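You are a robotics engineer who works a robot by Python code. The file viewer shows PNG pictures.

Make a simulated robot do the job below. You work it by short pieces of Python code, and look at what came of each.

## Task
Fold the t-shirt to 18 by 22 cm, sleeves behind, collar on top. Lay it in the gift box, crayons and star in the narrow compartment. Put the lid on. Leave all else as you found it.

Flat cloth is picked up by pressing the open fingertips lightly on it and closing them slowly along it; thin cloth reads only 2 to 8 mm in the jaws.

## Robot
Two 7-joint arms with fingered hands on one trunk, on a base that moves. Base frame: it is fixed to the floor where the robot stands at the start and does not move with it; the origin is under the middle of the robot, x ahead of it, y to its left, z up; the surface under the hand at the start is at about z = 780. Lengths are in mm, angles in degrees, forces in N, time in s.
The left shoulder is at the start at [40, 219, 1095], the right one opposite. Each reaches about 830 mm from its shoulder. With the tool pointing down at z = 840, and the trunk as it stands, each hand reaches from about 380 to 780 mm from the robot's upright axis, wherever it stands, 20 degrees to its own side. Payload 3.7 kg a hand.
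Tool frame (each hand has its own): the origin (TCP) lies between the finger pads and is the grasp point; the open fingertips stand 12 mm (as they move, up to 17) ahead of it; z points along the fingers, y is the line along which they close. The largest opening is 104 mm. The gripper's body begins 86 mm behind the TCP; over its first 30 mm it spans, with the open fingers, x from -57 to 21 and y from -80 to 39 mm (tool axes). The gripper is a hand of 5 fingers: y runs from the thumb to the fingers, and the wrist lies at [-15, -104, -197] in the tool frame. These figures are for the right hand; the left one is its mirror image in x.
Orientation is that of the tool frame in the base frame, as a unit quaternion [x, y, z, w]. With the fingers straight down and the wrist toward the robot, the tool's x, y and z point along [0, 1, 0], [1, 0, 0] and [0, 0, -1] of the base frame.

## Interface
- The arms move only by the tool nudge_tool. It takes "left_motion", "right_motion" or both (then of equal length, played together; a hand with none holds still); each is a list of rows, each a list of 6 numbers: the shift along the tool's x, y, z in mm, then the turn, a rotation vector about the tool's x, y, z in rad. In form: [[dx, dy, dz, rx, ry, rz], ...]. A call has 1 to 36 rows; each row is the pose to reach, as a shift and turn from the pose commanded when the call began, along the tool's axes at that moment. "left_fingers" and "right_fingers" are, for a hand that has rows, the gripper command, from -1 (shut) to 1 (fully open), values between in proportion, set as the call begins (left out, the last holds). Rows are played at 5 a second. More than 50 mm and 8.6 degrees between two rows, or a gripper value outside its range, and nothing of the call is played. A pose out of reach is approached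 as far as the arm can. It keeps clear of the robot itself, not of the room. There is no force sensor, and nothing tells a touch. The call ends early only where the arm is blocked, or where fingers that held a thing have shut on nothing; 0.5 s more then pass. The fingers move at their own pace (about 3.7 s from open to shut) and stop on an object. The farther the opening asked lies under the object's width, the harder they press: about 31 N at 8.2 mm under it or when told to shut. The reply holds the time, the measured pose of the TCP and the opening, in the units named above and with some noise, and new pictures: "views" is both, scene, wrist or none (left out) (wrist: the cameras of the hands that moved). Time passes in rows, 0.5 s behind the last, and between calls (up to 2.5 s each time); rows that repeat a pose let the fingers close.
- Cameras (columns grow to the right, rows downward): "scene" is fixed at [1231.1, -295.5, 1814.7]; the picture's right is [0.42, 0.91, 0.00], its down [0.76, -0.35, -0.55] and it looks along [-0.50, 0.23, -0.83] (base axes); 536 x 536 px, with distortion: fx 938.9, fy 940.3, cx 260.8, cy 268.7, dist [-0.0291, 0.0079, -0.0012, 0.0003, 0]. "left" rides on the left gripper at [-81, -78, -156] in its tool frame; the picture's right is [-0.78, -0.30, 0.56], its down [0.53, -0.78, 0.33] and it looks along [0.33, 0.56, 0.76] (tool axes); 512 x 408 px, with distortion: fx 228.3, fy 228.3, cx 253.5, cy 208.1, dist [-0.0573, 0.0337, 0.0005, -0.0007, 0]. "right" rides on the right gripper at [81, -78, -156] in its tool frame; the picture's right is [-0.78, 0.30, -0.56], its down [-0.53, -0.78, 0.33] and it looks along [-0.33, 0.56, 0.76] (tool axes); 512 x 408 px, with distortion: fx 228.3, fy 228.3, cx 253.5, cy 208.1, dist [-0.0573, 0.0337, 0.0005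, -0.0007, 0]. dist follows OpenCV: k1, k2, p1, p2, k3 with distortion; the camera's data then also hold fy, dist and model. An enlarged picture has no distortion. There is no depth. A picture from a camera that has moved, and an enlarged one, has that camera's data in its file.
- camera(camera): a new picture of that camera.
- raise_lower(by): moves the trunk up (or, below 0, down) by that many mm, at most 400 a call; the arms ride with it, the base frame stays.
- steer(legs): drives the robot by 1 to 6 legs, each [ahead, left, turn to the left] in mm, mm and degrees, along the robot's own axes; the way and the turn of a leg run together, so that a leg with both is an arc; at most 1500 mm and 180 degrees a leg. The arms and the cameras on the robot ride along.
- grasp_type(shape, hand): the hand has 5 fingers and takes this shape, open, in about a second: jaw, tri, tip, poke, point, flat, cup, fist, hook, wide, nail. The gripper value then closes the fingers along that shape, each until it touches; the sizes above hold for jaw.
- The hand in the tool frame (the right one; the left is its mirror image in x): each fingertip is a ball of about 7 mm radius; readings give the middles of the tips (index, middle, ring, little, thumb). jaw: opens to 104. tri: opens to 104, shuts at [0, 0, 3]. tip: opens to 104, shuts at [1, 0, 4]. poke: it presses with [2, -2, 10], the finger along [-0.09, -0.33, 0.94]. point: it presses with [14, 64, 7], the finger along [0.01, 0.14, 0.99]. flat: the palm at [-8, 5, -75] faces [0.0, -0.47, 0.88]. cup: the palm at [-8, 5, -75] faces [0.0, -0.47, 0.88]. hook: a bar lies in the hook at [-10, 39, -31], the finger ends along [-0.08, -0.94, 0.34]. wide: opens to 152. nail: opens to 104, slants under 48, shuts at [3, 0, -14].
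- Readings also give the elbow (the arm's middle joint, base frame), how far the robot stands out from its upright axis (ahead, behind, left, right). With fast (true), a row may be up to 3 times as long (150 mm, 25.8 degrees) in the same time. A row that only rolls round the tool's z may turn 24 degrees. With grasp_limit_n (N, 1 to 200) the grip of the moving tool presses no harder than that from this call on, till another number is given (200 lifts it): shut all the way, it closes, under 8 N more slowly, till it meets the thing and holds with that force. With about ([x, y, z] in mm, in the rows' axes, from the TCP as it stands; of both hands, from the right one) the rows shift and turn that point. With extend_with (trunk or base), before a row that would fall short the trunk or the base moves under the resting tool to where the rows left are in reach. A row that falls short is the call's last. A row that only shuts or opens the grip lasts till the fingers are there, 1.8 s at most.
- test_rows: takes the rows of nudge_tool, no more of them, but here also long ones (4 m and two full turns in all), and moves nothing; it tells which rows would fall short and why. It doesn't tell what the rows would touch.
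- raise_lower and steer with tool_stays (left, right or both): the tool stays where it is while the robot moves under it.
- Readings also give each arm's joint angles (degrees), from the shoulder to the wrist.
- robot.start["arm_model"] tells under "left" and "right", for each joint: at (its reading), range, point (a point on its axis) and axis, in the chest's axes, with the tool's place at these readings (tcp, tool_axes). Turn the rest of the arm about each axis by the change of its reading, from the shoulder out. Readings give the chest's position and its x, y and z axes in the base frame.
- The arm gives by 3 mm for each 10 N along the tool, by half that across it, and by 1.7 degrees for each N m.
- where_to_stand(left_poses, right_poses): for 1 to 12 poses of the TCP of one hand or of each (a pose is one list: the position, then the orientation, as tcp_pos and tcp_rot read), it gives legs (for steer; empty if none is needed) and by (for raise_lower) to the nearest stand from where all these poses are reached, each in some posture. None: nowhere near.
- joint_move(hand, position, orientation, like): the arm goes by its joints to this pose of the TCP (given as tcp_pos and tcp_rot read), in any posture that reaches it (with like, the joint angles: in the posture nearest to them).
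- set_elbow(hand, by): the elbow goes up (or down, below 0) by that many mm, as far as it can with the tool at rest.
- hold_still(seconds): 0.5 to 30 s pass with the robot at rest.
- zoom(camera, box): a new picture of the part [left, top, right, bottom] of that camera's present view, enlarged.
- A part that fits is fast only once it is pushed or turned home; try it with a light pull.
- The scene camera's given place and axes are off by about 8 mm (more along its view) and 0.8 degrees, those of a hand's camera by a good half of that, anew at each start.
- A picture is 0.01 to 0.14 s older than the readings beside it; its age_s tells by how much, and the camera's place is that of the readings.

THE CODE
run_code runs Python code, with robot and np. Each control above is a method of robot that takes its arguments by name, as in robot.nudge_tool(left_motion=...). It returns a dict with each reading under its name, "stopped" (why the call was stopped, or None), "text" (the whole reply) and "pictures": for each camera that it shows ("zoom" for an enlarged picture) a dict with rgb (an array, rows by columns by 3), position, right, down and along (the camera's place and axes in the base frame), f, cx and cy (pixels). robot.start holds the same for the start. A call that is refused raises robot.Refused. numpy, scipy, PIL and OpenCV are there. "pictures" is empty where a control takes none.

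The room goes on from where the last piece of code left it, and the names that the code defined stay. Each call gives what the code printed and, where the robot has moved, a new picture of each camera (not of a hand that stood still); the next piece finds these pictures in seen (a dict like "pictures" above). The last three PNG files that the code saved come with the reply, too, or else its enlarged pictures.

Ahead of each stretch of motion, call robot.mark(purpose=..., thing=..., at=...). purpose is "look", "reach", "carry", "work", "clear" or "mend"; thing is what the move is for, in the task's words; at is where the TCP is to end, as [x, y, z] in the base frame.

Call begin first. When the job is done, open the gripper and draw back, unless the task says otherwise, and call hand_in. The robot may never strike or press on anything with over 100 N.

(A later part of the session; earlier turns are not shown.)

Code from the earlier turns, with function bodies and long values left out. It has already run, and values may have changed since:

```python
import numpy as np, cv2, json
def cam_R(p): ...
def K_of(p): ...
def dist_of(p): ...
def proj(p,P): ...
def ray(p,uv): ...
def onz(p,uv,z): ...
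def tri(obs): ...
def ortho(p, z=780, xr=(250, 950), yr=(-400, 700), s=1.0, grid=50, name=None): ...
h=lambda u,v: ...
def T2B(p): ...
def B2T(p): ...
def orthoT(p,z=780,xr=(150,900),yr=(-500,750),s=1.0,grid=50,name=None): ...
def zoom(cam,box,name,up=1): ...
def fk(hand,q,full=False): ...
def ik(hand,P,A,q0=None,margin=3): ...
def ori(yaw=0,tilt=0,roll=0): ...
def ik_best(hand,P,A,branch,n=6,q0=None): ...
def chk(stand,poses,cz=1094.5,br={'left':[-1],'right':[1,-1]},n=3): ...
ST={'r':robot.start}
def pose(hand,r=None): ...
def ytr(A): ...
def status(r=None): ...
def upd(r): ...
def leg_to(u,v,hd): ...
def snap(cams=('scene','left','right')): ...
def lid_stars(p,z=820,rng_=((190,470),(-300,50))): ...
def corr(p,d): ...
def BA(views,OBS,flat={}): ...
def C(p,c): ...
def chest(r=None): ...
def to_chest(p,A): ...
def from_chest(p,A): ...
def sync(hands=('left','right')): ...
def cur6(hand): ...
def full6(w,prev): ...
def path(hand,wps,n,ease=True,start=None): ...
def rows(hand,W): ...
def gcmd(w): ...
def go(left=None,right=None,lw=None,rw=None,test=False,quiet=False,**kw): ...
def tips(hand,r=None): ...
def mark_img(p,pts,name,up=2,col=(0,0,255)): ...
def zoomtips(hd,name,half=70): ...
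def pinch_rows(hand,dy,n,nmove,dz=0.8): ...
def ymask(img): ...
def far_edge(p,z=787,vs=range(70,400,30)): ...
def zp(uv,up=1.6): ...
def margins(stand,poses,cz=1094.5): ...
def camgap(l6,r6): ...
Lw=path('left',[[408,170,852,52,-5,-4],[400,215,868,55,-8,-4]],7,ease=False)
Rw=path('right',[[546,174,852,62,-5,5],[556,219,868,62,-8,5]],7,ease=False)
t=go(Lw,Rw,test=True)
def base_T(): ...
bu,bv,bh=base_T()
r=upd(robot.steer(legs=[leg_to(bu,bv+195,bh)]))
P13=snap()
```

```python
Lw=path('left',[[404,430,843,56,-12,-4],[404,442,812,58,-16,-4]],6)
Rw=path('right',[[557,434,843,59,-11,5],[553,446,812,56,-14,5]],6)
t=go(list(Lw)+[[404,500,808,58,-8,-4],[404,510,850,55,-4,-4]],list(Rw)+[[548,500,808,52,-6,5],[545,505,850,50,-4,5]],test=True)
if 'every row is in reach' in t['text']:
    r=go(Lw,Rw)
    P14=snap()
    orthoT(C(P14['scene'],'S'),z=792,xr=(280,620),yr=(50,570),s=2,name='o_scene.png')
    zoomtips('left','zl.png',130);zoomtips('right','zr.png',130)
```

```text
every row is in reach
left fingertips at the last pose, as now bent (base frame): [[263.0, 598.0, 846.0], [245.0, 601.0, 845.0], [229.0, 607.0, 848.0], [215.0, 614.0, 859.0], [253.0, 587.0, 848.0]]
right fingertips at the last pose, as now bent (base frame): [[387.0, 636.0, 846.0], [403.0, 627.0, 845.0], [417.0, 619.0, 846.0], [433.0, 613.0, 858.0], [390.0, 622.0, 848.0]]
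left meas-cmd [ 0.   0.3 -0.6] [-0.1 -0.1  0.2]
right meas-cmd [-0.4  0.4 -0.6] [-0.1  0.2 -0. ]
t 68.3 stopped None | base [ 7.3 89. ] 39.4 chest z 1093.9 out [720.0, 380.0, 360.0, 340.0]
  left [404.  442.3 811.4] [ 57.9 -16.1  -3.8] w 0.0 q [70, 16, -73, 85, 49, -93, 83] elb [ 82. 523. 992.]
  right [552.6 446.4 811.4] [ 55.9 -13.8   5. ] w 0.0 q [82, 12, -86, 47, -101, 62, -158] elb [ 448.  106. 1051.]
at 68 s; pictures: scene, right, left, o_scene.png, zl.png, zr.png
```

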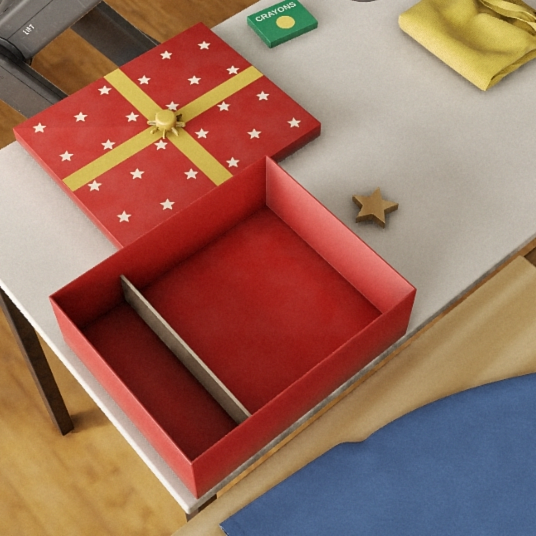

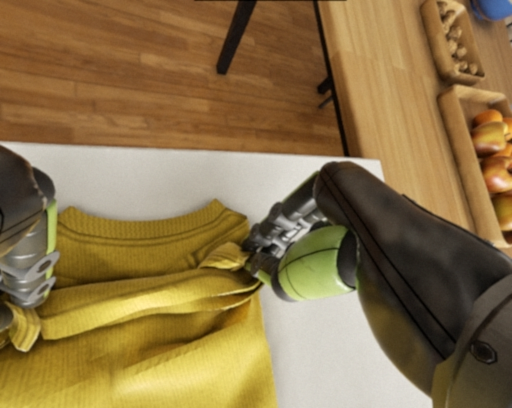

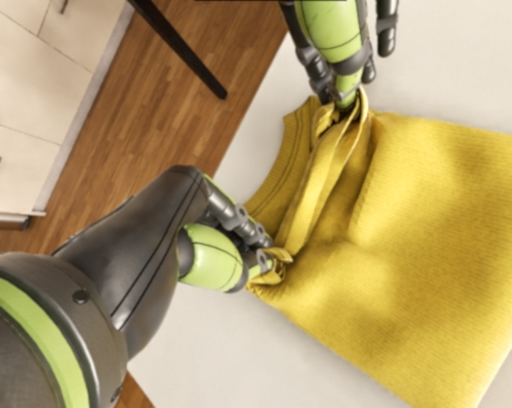

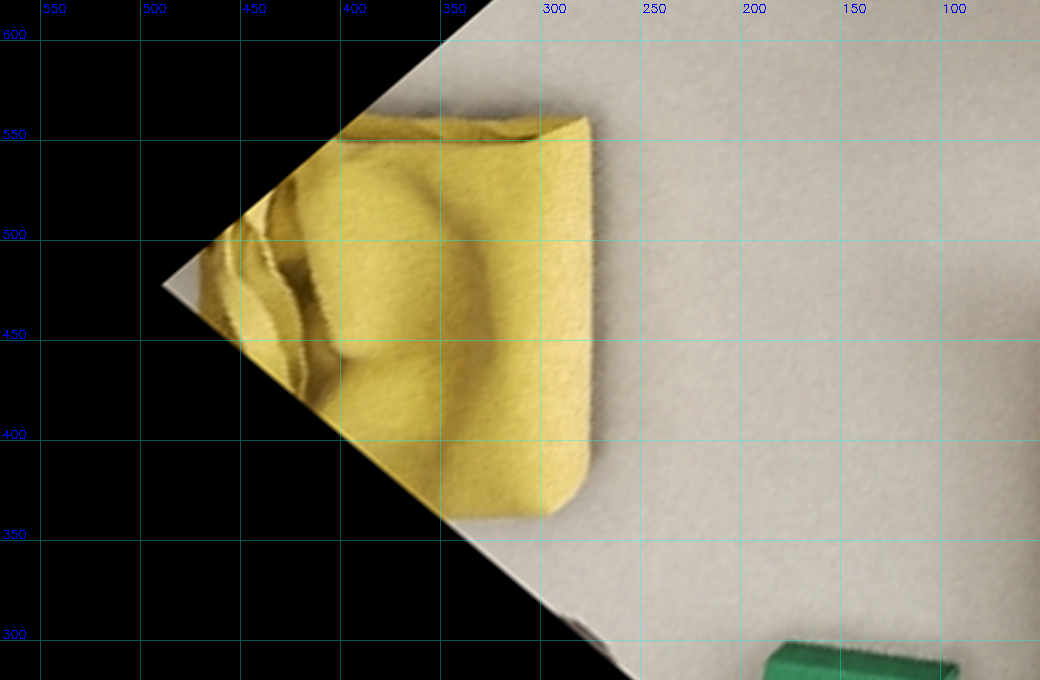

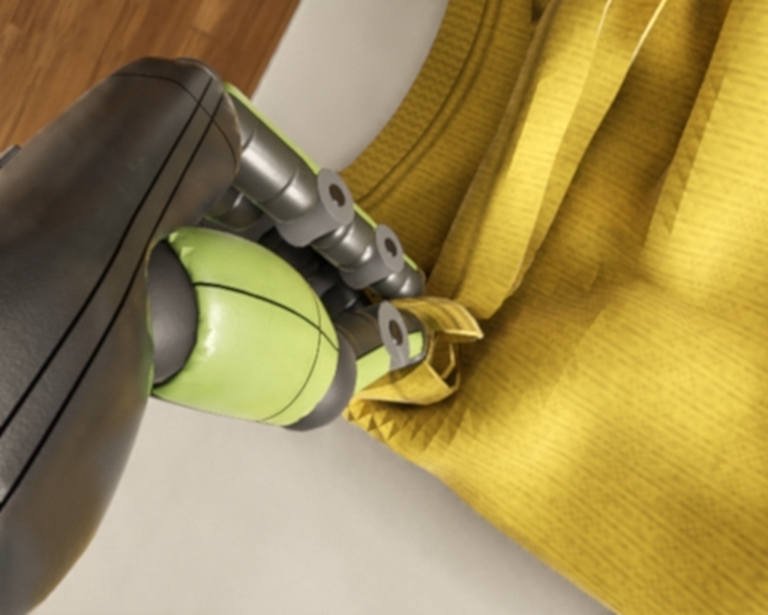

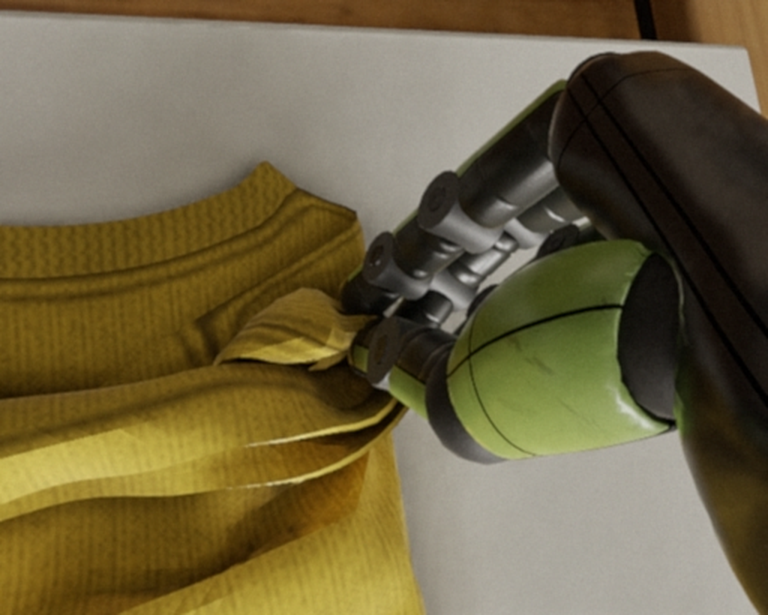

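```python
robot.mark(purpose='clear',thing='t-shirt hem',at=T2B([545,490,855]).tolist())
Lw=np.r_[path('left',[[405,447,809,58,-10,-4]],3,ease=False),path('left',[[406,500,807,58,-6,-4],[406,505,825,57,-4,-4],[404,470,865,55,-2,-4]],11,start=[405,447,809,58,-10,-4],ease=False)]
Rw=np.r_[path('right',[[552,450,810,55,-9,5]],3,ease=False),path('right',[[547,498,809,52,-5,5],[545,502,826,52,-3,5],[542,467,865,54,-2,5]],11,start=[552,450,810,55,-9,5],ease=False)]
r=go(Lw,Rw,lw=26,rw=26)
P15=snap()
orthoT(C(P15['right'],'R'),z=792,xr=(280,620),yr=(150,570),s=2,name='o_right.png')
orthoT(C(P15['left'],'L'),z=792,xr=(280,620),yr=(150,570),s=2,name='o_left.png')
z=zoom('scene',[386,0,536,110],'zs.png',1.5)
```

```text
left meas-cmd [0.3 0.1 0.5] [ 0.1 -0.2 -0.3]
right meas-cmd [ 0.1 -0.8 -0.1] [-0.1  0.1 -0.1]
t 71.6 stopped None | base [ 7.3 89. ] 39.4 chest z 1092.9 out [720.0, 380.0, 380.0, 370.0]
  left [404.3 470.1 865.5] [55.1 -2.2 -4.3] w 26.7 q [74, 20, -74, 95, 41, -94, 84] elb [  67.  543. 1015.]
  right [542.1 466.2 864.9] [53.9 -1.9  4.9] w 25.7 q [86, 18, -88, 65, -110, 57, -142] elb [ 465.   77. 1073.]
at 72 s; pictures: scene, right, left, o_right.png, o_left.png, zs.png
```

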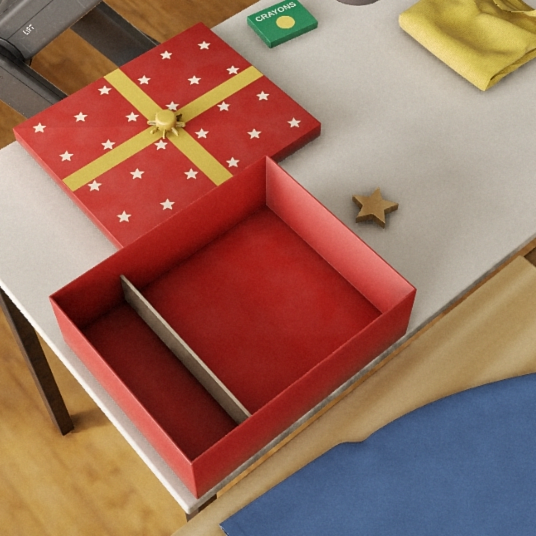

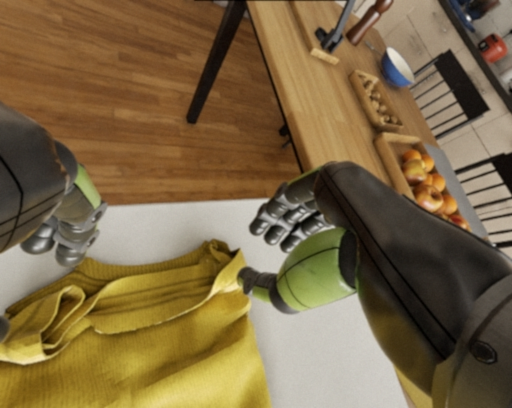

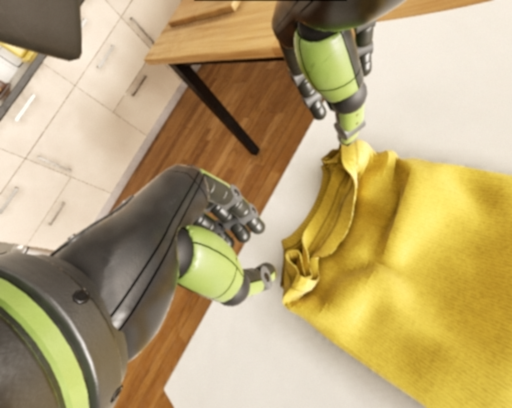

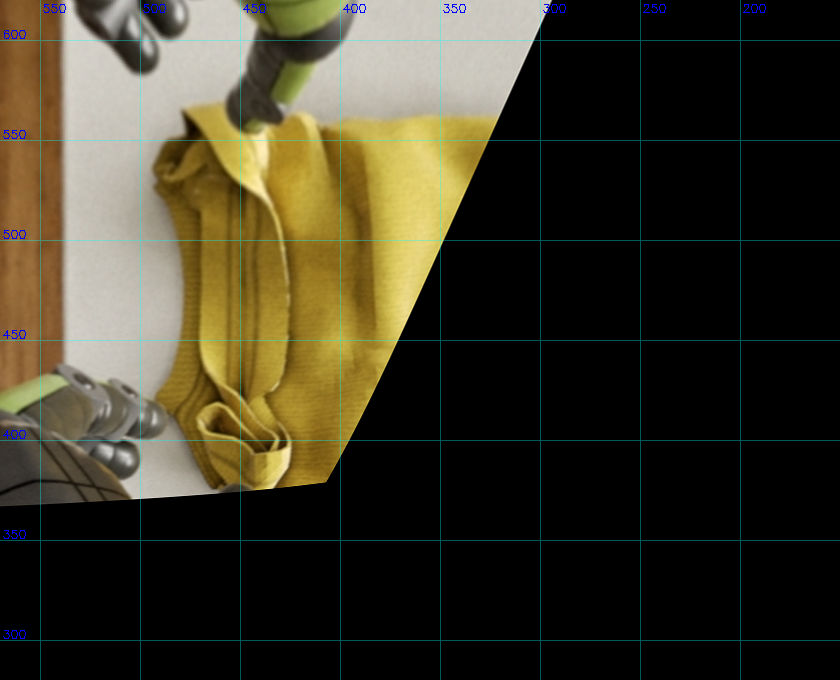

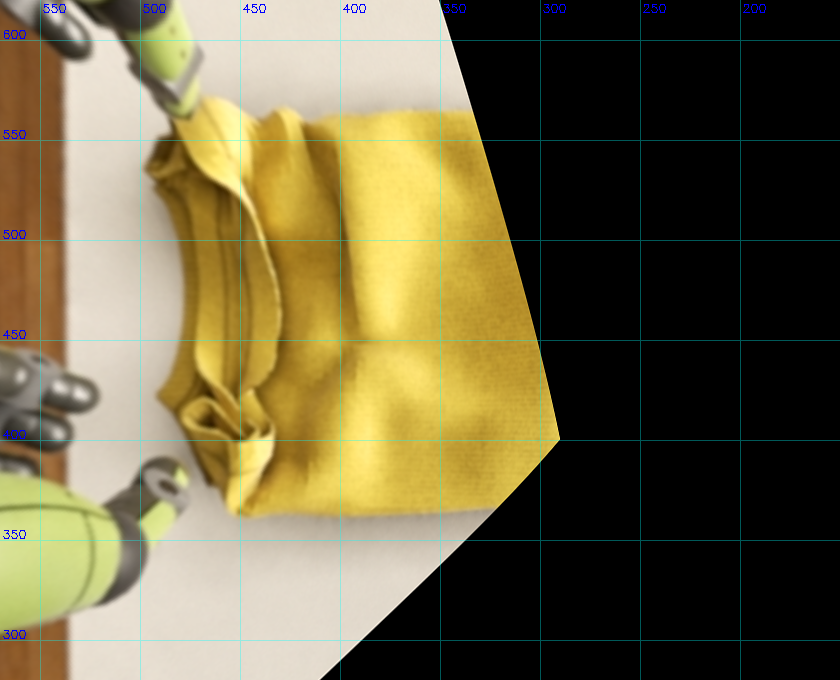

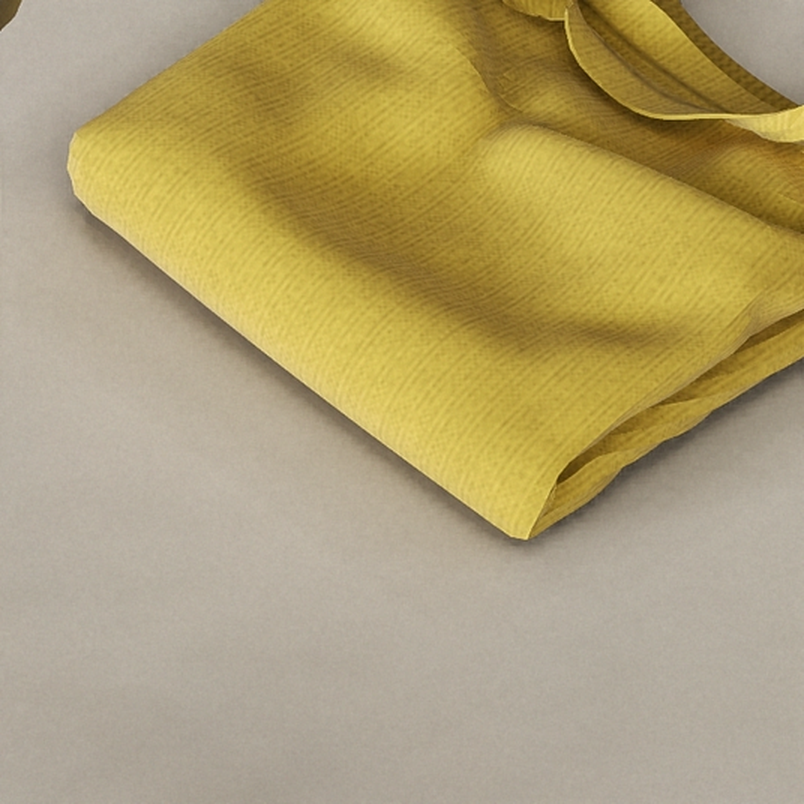

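```python
def yv(yaw): return np.array([np.cos(np.radians(yaw)),np.sin(np.radians(yaw)),0])
YL,YR=60,74
finL=np.array([407,303,0.]);finR=np.array([519,303,0.])
sL=finL-20*yv(YL); sR=finR-20*yv(YR)
La=path('left',[[400,350,860,58,4,-4],[sL[0],sL[1],826,YL,9,-4]],9)
Ra=path('right',[[525,348,860,66,4,5],[sR[0],sR[1],826,YR,9,5]],9)
def pair(c,ang,z,tl=(0,0),sp=112,ry=(YL-90,YR-90),roll=(-4,5)):
    """hands about centre c; ang = heading of the parcel's normal (90 at the pick, 0 in the box)"""
    l=yv(ang+90)*sp/2
    return [c[0]+l[0],c[1]+l[1],z,ang+ry[0],tl[0],roll[0]],[c[0]-l[0],c[1]-l[1],z,ang+ry[1],tl[1],roll[1]]
seq=[pair((463,303),90,793,(20,20)),pair((463,330),90,870,(10,10)),pair((463,390),90,1000,(0,0)),pair((445,410),70,1070,(0,0)),pair((417,425),39.4,1110,(0,0))]
for a,b in seq: print(camgap(a,b))
Lp=list(La)+[[sL[0],sL[1],793,YL,9,-4]]+[a for a,b in seq]
Rp=list(Ra)+[[sR[0],sR[1],793,YR,9,5]]+[b for a,b in seq]
t=go(Lp,Rp,test=True)
```

```text
{'cc': 14, 'cb': 22, 'cw': 37, 'ww': 78}
{'cc': 14, 'cb': 21, 'cw': 34, 'ww': 75}
{'cc': 16, 'cb': 21, 'cw': 30, 'ww': 73}
{'cc': 16, 'cb': 21, 'cw': 30, 'ww': 73}
{'cc': 16, 'cb': 21, 'cw': 30, 'ww': 73}
every row is in reach
left fingertips at the last pose, as now bent (base frame): [[265.0, 555.0, 1106.0], [258.0, 570.0, 1106.0], [252.0, 586.0, 1108.0], [247.0, 601.0, 1119.0], [225.0, 543.0, 1107.0]]
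right fingertips at the last pose, as now bent (base frame): [[347.0, 504.0, 1106.0], [358.0, 492.0, 1105.0], [368.0, 478.0, 1107.0], [381.0, 467.0, 1118.0], [319.0, 474.0, 1106.0]]
at 72 s; pictures: scene
```

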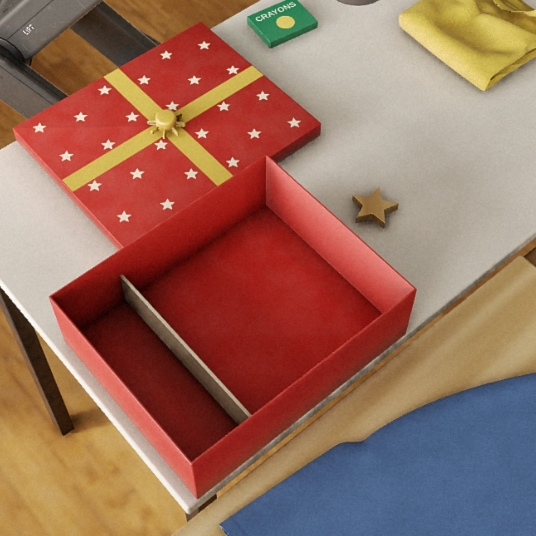

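```python
YL,YR=57,71
sL=finL-20*yv(YL); sR=finR-20*yv(YR)
La=path('left',[[400,350,860,56,4,-4],[sL[0],sL[1],828,YL,9,-4]],9)
Ra=path('right',[[525,348,860,65,4,5],[sR[0],sR[1],828,YR,9,5]],9)
print([camgap(a,b) for a,b in zip(La[-2:],Ra[-2:])])
robot.mark(purpose='reach',thing='folded t-shirt',at=T2B([sR[0],sR[1],795]).tolist())
r=go(La,Ra,lw=46,rw=46)
P16=snap()
for hd in ['left','right']:
    t=tips(hd); g=t.copy(); g[:,2]=790; print(t.round(1))
    mark_img(C(P16[hd],hd),np.r_[t,g],hd+'_2.png')
z=zoom('scene',[386,0,536,110],'zs.png',1.5)
```

```text
[{'cc': 22, 'cb': 29, 'cw': 36, 'ww': 80}, {'cc': 20, 'cb': 27, 'cw': 36, 'ww': 79}]
left meas-cmd [ 0.3 -0.5  0. ] [ 0.1 -0.2  0. ]
right meas-cmd [ 0.2 -1.2 -0.6] [-0.   0.1 -0.1]
t 73.9 stopped None | base [ 7.3 89. ] 39.4 chest z 1093.8 out [580.0, 380.0, 270.0, 550.0]
  left [396.4 285.7 828. ] [57.1  8.8 -4. ] w 46.2 q [75, -3, -94, 101, 32, -110, 116] elb [ 158.  448. 1010.]
  right [512.7 282.9 827.4] [71.   9.1  4.9] w 44.9 q [76, 58, -90, 109, -117, 38, -150] elb [ 479. -144. 1051.]
[[417.2 308.  829.3]
 [403.7 317.1 829. ]
 [390.4 326.2 831.5]
 [376.2 335.  841.9]
 [379.6 260.7 820.1]]
[[517.1 313.2 828.5]
 [532.8 307.6 827.2]
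 [547.5 303.5 829.8]
 [564.  298.1 840.8]
 [502.1 253.9 819.2]]
at 74 s; pictures: scene, right, left, left_2.png, right_2.png, zs.png
```

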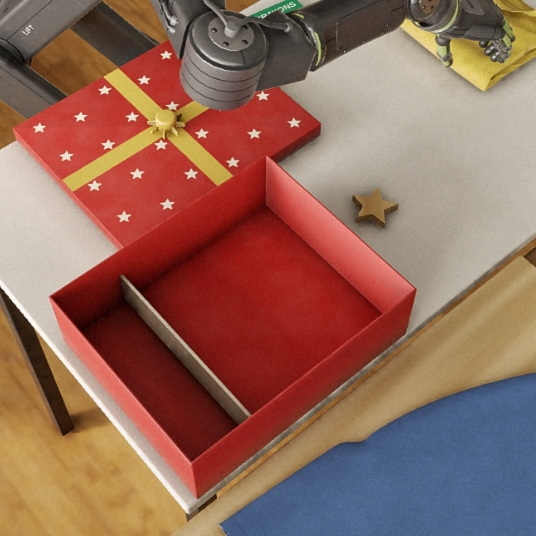

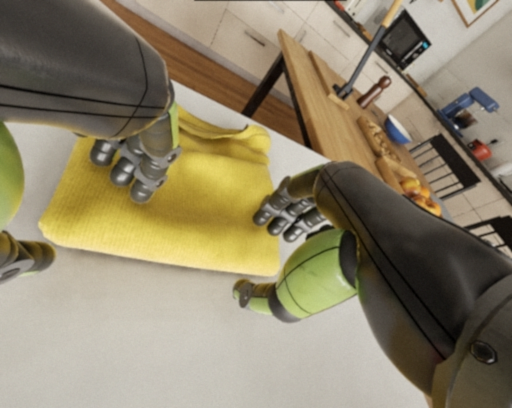

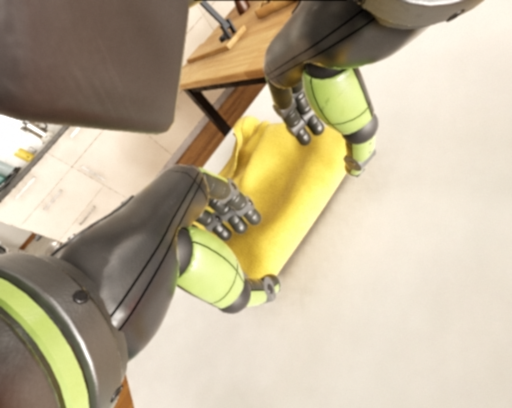

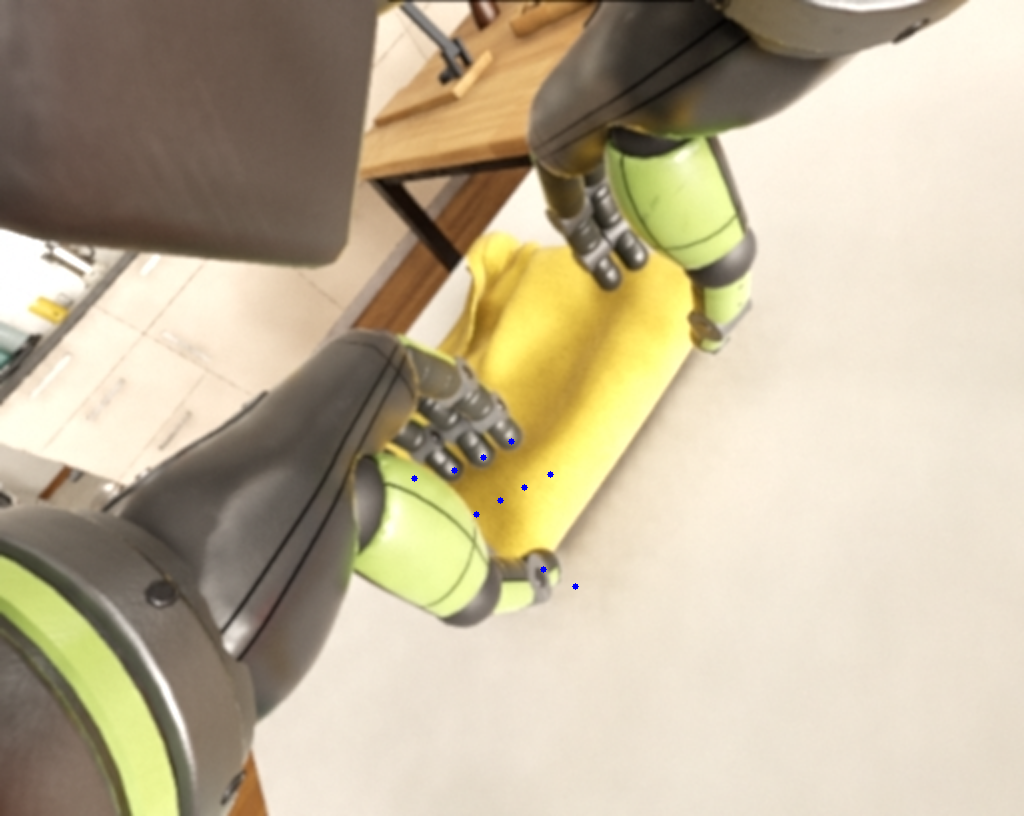

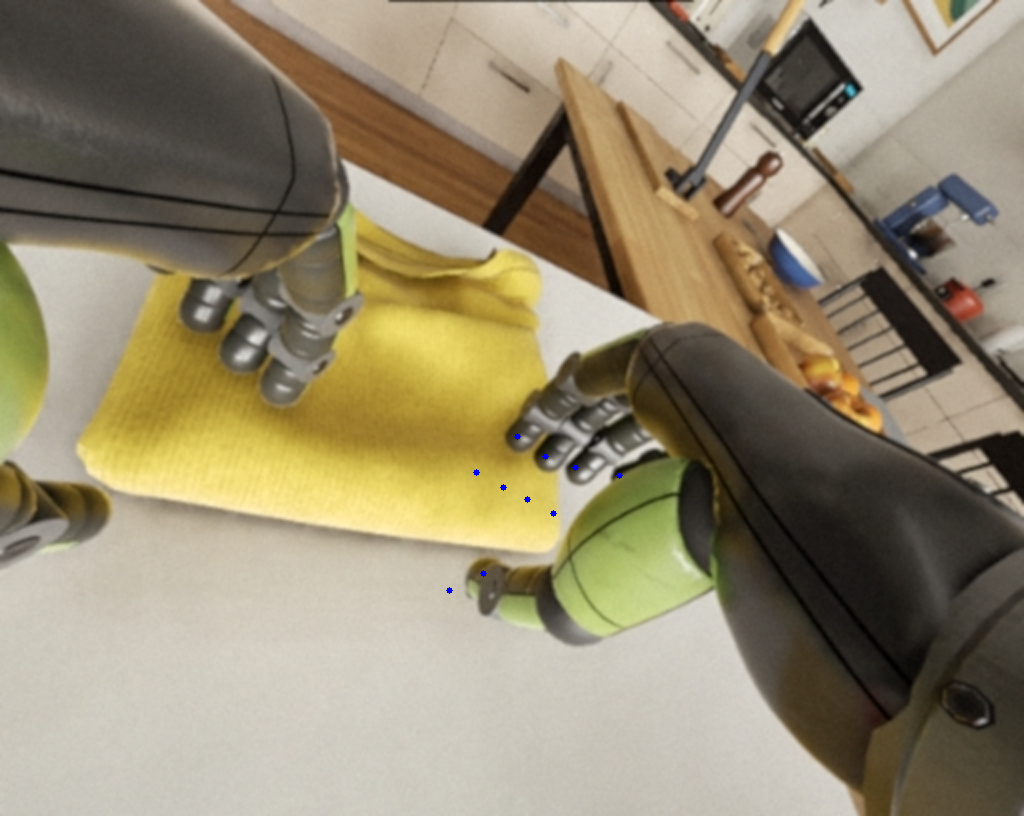

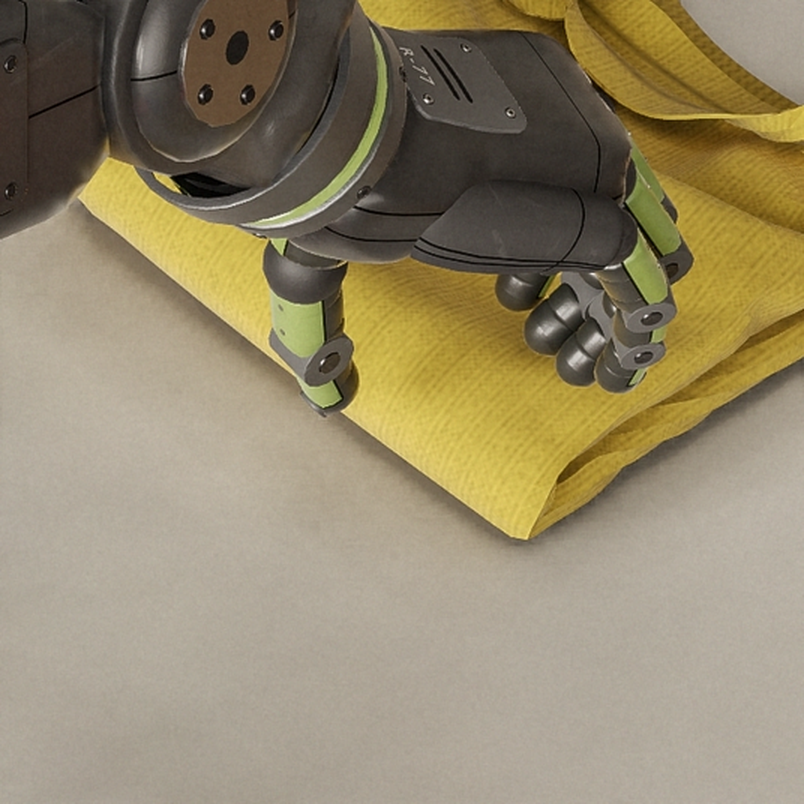

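```python
r=go(path('left',[[399,286,794]],5),path('right',[[512.5,285,794]],5))
print(tips('left').round(1),tips('right').round(1))
print(r['left_fingertips'],r['right_fingertips'])
zoomtips('left','zl.png');zoomtips('right','zr.png');z=zoom('scene',[416,20,516,110],'zs.png',1.5)
```

```text
left meas-cmd [ 0.1 -0.5  0.7] [ 0.1 -0.2  0. ]
right meas-cmd [ 0.5 -1.5  2.1] [-0.   0.2 -0.2]
t 75.3 stopped None | base [ 7.3 89. ] 39.4 chest z 1093.2 out [580.0, 380.0, 280.0, 540.0]
  left [399.1 285.5 794.7] [57.1  8.8 -4. ] w 46.2 q [71, -3, -96, 98, 28, -107, 116] elb [153. 443. 988.]
  right [513.  283.5 796.1] [71.   9.2  4.8] w 45.2 q [72, 57, -90, 106, -121, 34, -149] elb [ 477. -139. 1037.]
[[419.8 307.8 796. ]
 [406.8 317.  794.2]
 [393.  326.  798.2]
 [378.8 334.7 808.6]
 [382.2 260.5 786.8]] [[517.3 313.7 797.2]
 [533.  308.1 795.9]
 [547.8 304.1 798.5]
 [564.2 298.7 809.6]
 [502.4 254.5 787.9]]
[[-5.1, 29.8, 3.6], [10.9, 30.2, 4.4], [27.1, 30.9, -0.7], [43.0, 32.1, -12.1], [0.8, -31.0, 3.2]] [[5.4, 29.8, 4.2], [-11.3, 29.4, 4.0], [-26.3, 30.8, 0.3], [-42.6, 32.8, -12.0], [0.3, -31.8, 3.2]]
at 75 s; pictures: scene, right, left, zl.png, zr.png, zs.png
```

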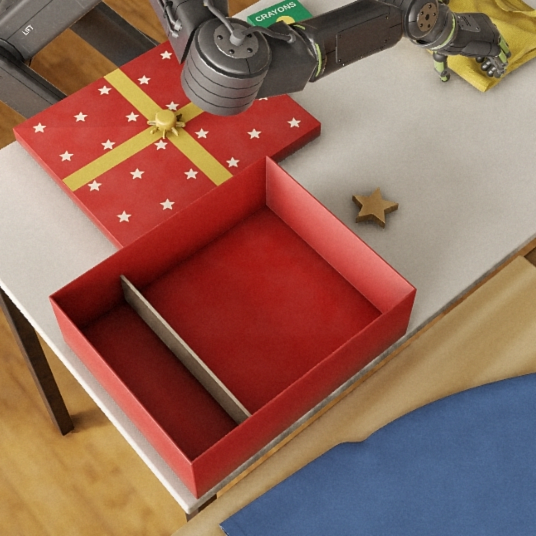

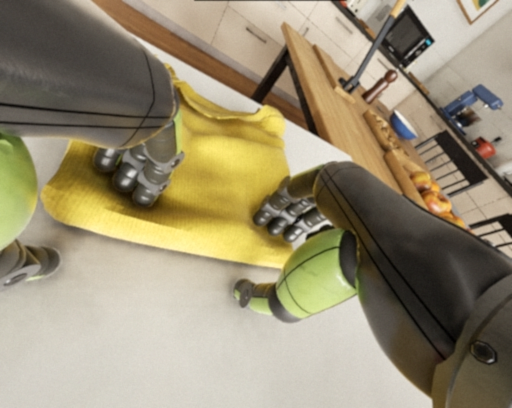

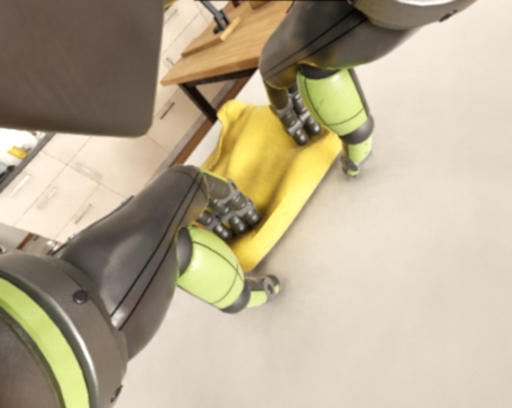

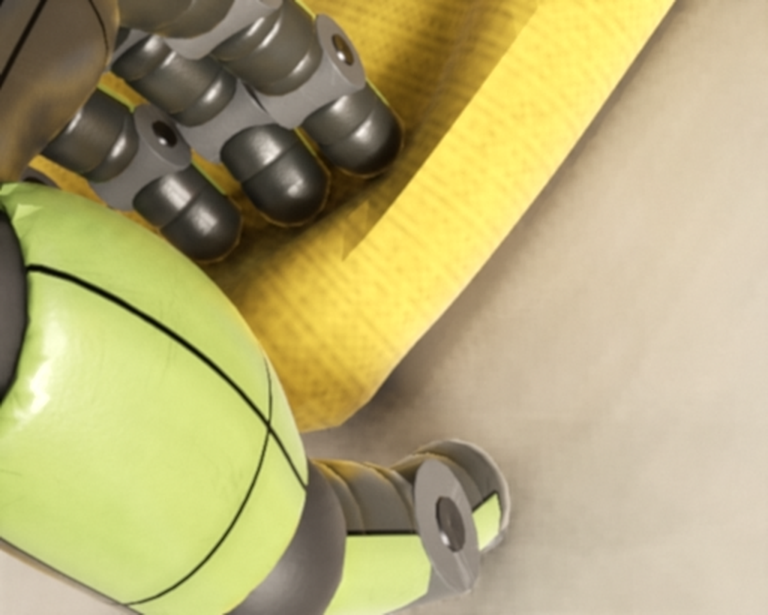

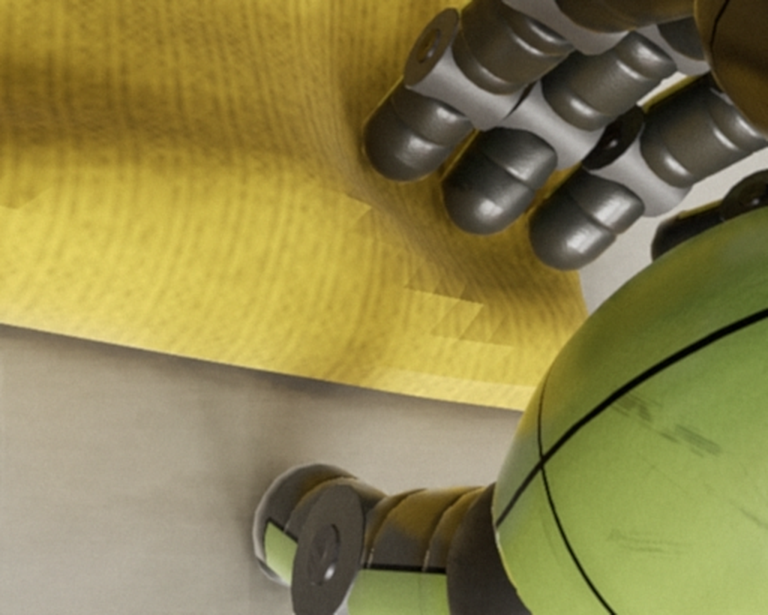

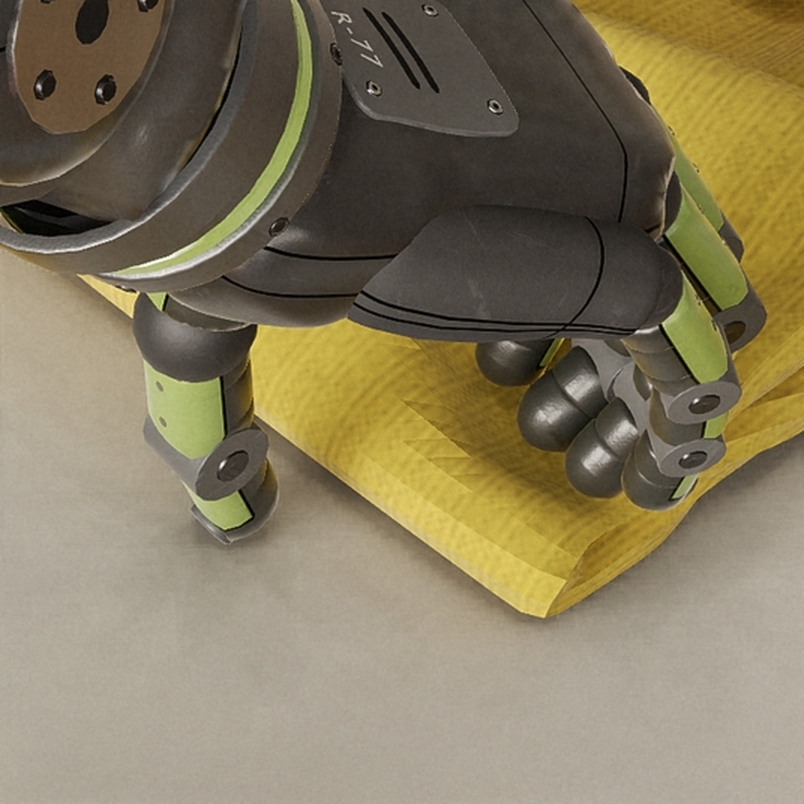

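```python
def scoop(hand,w0,n=10):
    c=cur6(hand); y=yv(c[3]); W=[]
    for i in range(1,n+1):
        w=max(5,w0-5.6*i); q=c.copy()
        q[:3]+=y*(w0-w)/2; q[2]=794.0
        q[4]=min(20,np.degrees(np.arcsin(9.2/(w+14))))
        W.append(q)
    return np.array(W)
r=go(scoop('left',46),scoop('right',45),lw=0,rw=0)
print(r['left_fingertips'],r['right_fingertips'])
cl,cr=cur6('left'),cur6('right')
robot.mark(purpose='carry',thing='folded t-shirt',at=T2B([715,-278,818]).tolist())
r=go(path('left',[cl+[0,3,12,0,-1,0],cl+[0,14,50,0,-6,0]],6,ease=False),path('right',[cr+[0,3,12,0,-1,0],cr+[0,14,50,0,-6,0]],6,ease=False))
print(r['left_fingertips'],r['right_fingertips'])
zoomtips('left','zl.png',130);zoomtips('right','zr.png',130);z=zoom('scene',[386,0,536,110],'zs.png',1.5)
```

```text
left meas-cmd [ 0.5 -1.1  2. ] [-0.1 -0.2  0.1]
right meas-cmd [-0.2 -0.9  3.5] [-0.1  0.3 -0. ]
t 77.9 stopped None | base [ 7.4 89.1] 39.4 chest z 1093.7 out [580.0, 380.0, 280.0, 550.0]
  left [410.7 302.1 796. ] [56.9 19.8 -3.9] w 0.0 q [63, -4, -94, 97, 8, -111, 108] elb [141. 431. 950.]
  right [518.9 303.  797.5] [70.9 20.3  5. ] w 0.0 q [64, 58, -84, 106, -137, 24, -140] elb [ 470. -148. 1013.]
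[[-6.2, 4.7, 5.2], [12.7, 4.9, 4.9], [28.3, 2.2, 0.8], [43.0, 0.7, -11.9], [-1.7, -11.2, 3.2]] [[5.4, 5.5, 5.4], [-10.6, 4.7, 4.1], [-27.2, 0.8, -0.7], [-42.7, 1.3, -12.0], [-0.1, -13.3, 3.4]]
left meas-cmd [ 0.7 -0.2  0.1] [-0.3  0.3  0.1]
right meas-cmd [ 0.1 -0.4 -0.6] [0.3 0.1 0. ]
t 80.2 stopped None | base [ 7.3 89. ] 39.4 chest z 1094.3 out [590.0, 380.0, 270.0, 540.0]
  left [410.9 317.  844.1] [56.7 14.3 -3.9] w 0.0 q [69, -1, -88, 101, 19, -112, 105] elb [144. 453. 984.]
  right [519.1 317.5 843.4] [71.3 14.1  5. ] w 0.0 q [75, 55, -87, 106, -120, 35, -148] elb [ 482. -125. 1046.]
[[-6.2, 4.7, 5.2], [13.8, 3.8, 4.4], [27.3, 1.3, 0.7], [43.0, 0.7, -11.9], [-0.5, -11.6, 2.7]] [[5.4, 5.5, 5.4], [-10.7, 4.4, 5.0], [-26.7, -0.4, -0.4], [-42.7, 1.3, -12.0], [-0.5, -11.0, 2.1]]
at 81 s; pictures: scene, right, left, zl.png, zr.png, zs.png
```

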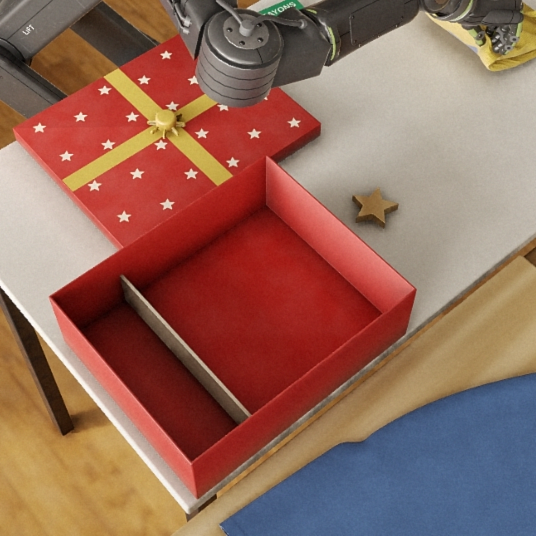

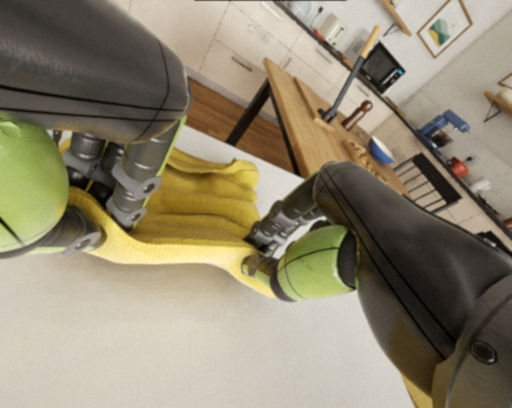

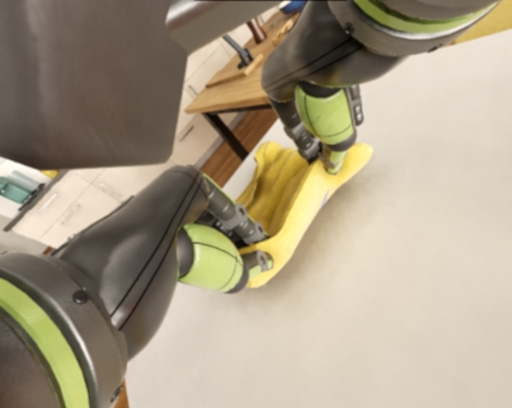

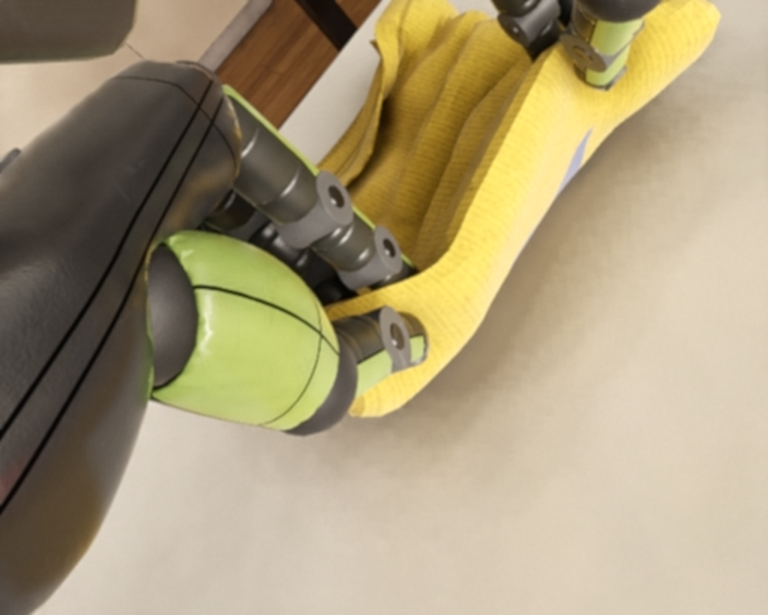

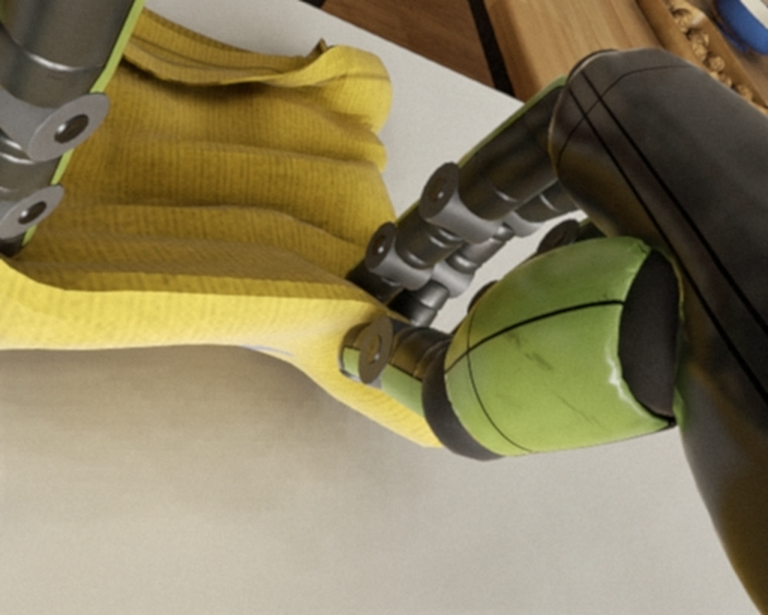

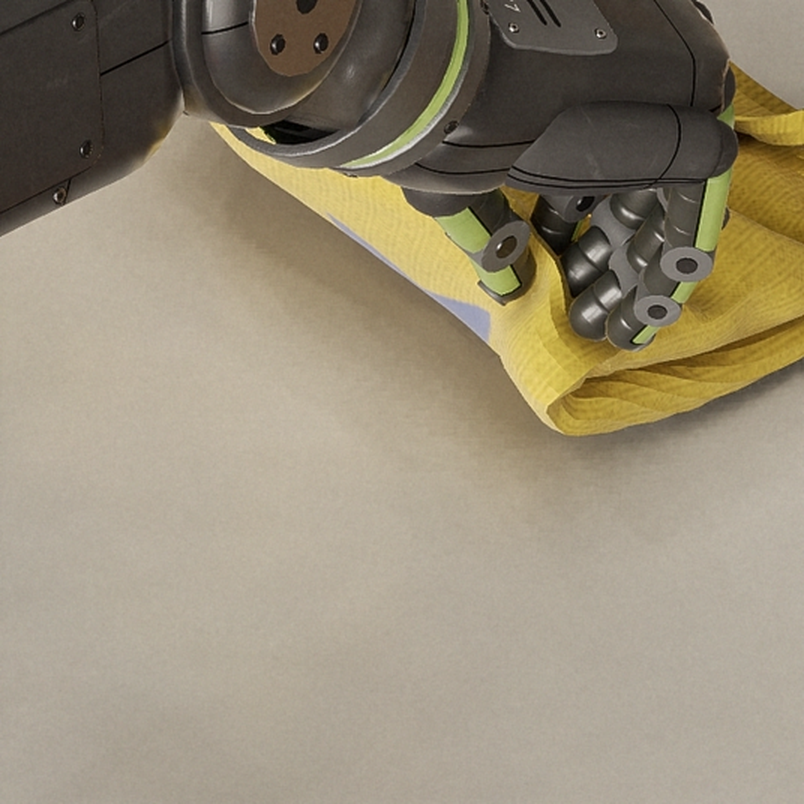

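```python
RY=(YL-90,YR-90)
def pairpath(wps,n,start,ease=True):
    """wps: [cu,cv,z,ang,tilt,spacing]"""
    W=path('left',wps,n,ease=ease,start=start)
    ab=[pair((w[0],w[1]),w[3],w[2],(w[4],w[4]),w[5],RY) for w in W]
    return np.array([a for a,b in ab]),np.array([b for a,b in ab])
print(cur6('left').round(1),cur6('right').round(1))
s0=[464.7,317.5,844,90,14,108.8]
Lw,Rw=pairpath([[464,345,910,90,8,110],[463,385,1000,89,2,111],[446,408,1070,68,0,111],[420,425,1115,42,0,111]],22,s0)
t=go(Lw,Rw,test=True)
if 'every row is in reach' in t['text']:
    r=go(Lw,Rw)
    P17=snap()
    z=zoom('scene',[336,0,536,150],'zs.png',1.5)
    zoomtips('left','zl.png',150);zoomtips('right','zr.png',150)
```

```text
[410.2 317.2 844.   57.   14.   -4. ] [519.  317.9 844.   71.   14.    5. ]
every row is in reach
left fingertips at the last pose, as now bent (base frame): [[252.0, 546.0, 1110.0], [244.0, 564.0, 1110.0], [236.0, 576.0, 1112.0], [230.0, 591.0, 1124.0], [236.0, 544.0, 1112.0]]
right fingertips at the last pose, as now bent (base frame): [[339.0, 498.0, 1110.0], [349.0, 485.0, 1109.0], [356.0, 469.0, 1112.0], [367.0, 456.0, 1123.0], [331.0, 483.0, 1111.0]]
left meas-cmd [-0.6  1.4  0.2] [ 0.3 -0.1 -0.3]
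right meas-cmd [-0.8  1.  -0.6] [-0.1  0.4 -0.1]
t 86.7 stopped None | base [ 7.3 89. ] 39.4 chest z 1093.0 out [590.0, 380.0, 420.0, 380.0]
  left [ 382.2  467.6 1115.2] [ 9.3 -0.1 -4.3] w 0.0 q [103, 28, -68, 86, 85, -85, 31] elb [  32.  564. 1168.]
  right [ 456.3  384.7 1114.4] [22.9  0.4  4.9] w 0.0 q [118, 22, -88, 88, -101, 94, -98] elb [ 445.   38. 1236.]
at 87 s; pictures: scene, right, left, zs.png, zl.png, zr.png
```

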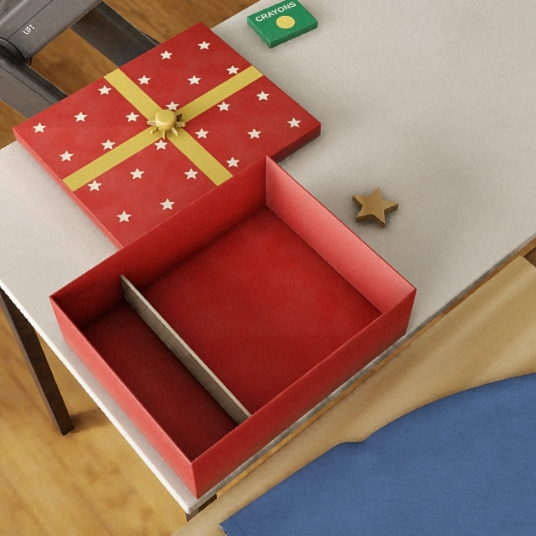

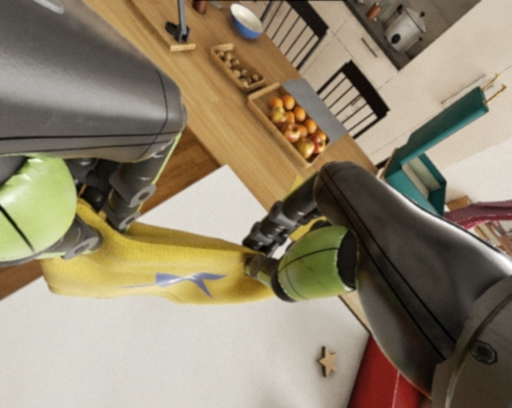

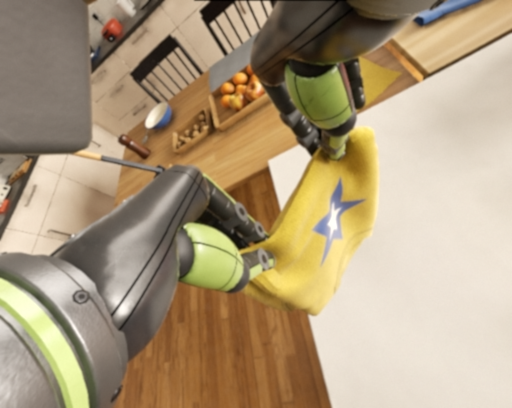

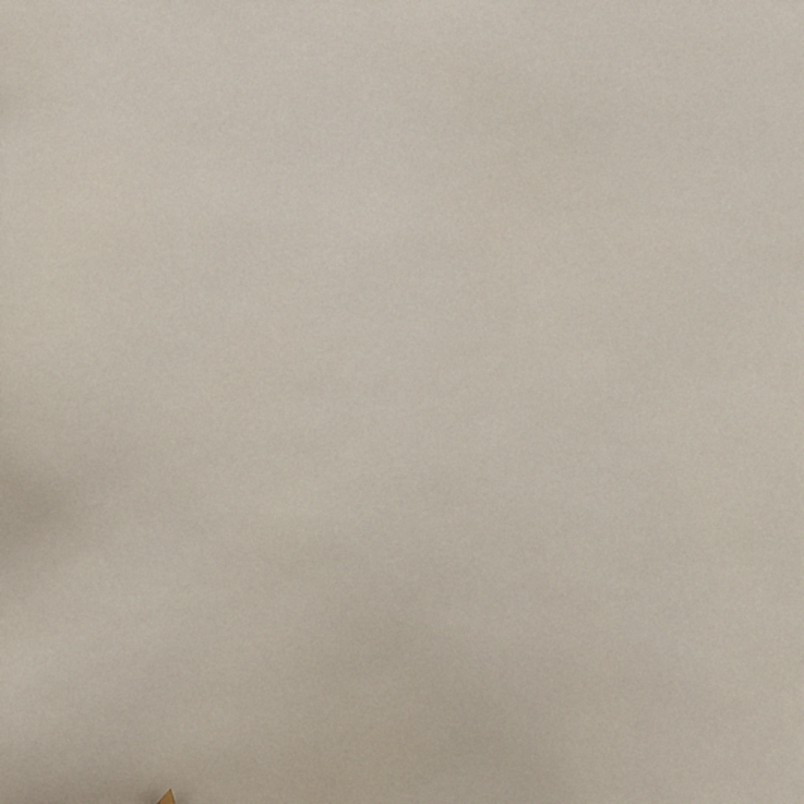

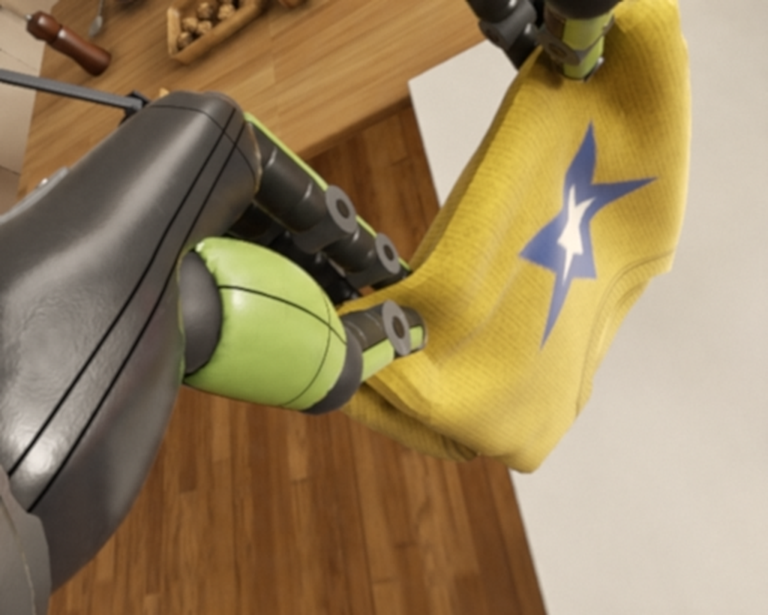

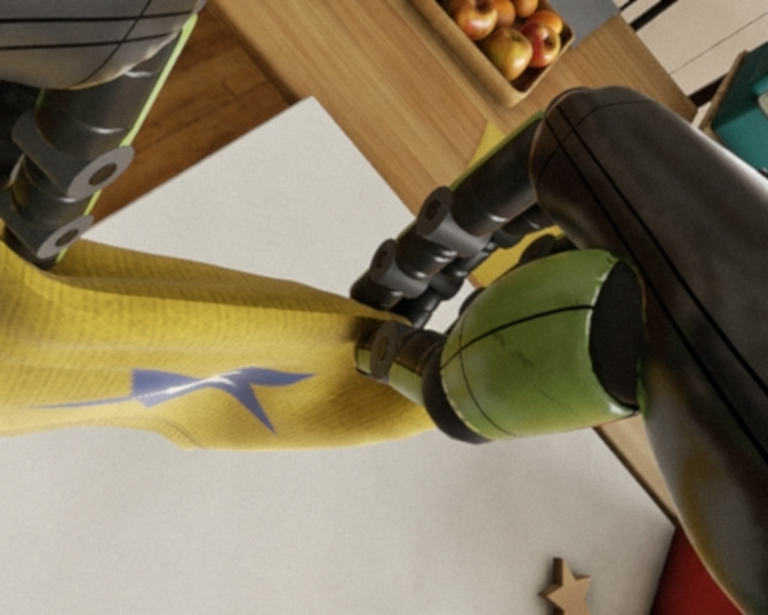

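```python
zl=zoom('left',[230,110,400,330],'zl.png',2);zr=zoom('right',[20,190,290,340],'zr.png',2)
print(zl['rgb'].shape,zr['rgb'].shape)
def onplane(p,uv,P0,n):
    d=B2T(ray(p,uv)[0]);o=B2T(p['position']); return o+d*((np.array(P0)-o)@n)/(d@n)
L_=C(P17['left'],'L');R_=C(P17['right'],'R')
for off in [0,-15]:
    P_=np.array([419,426,0])+off*yv(42)
    print(off,[onplane(L_,uv,P_,yv(42)).round() for uv in [(316,315),(371,236),(345,275)]],[onplane(R_,uv,P_,yv(42)).round() for uv in [(50,292),(185,303)]])
```

```text
(410, 512, 3) (410, 512, 3)
0 [array([338., 516., 809.]), array([473., 366., 735.]), array([402., 445., 767.])] [array([298., 560., 535.]), array([543., 288., 373.])]
-15 [array([334., 498., 878.]), array([450., 369., 814.]), array([389., 436., 842.])] [array([315., 519., 745.]), array([490., 325., 629.])]
at 87 s; pictures: zl.png, zr.png
```

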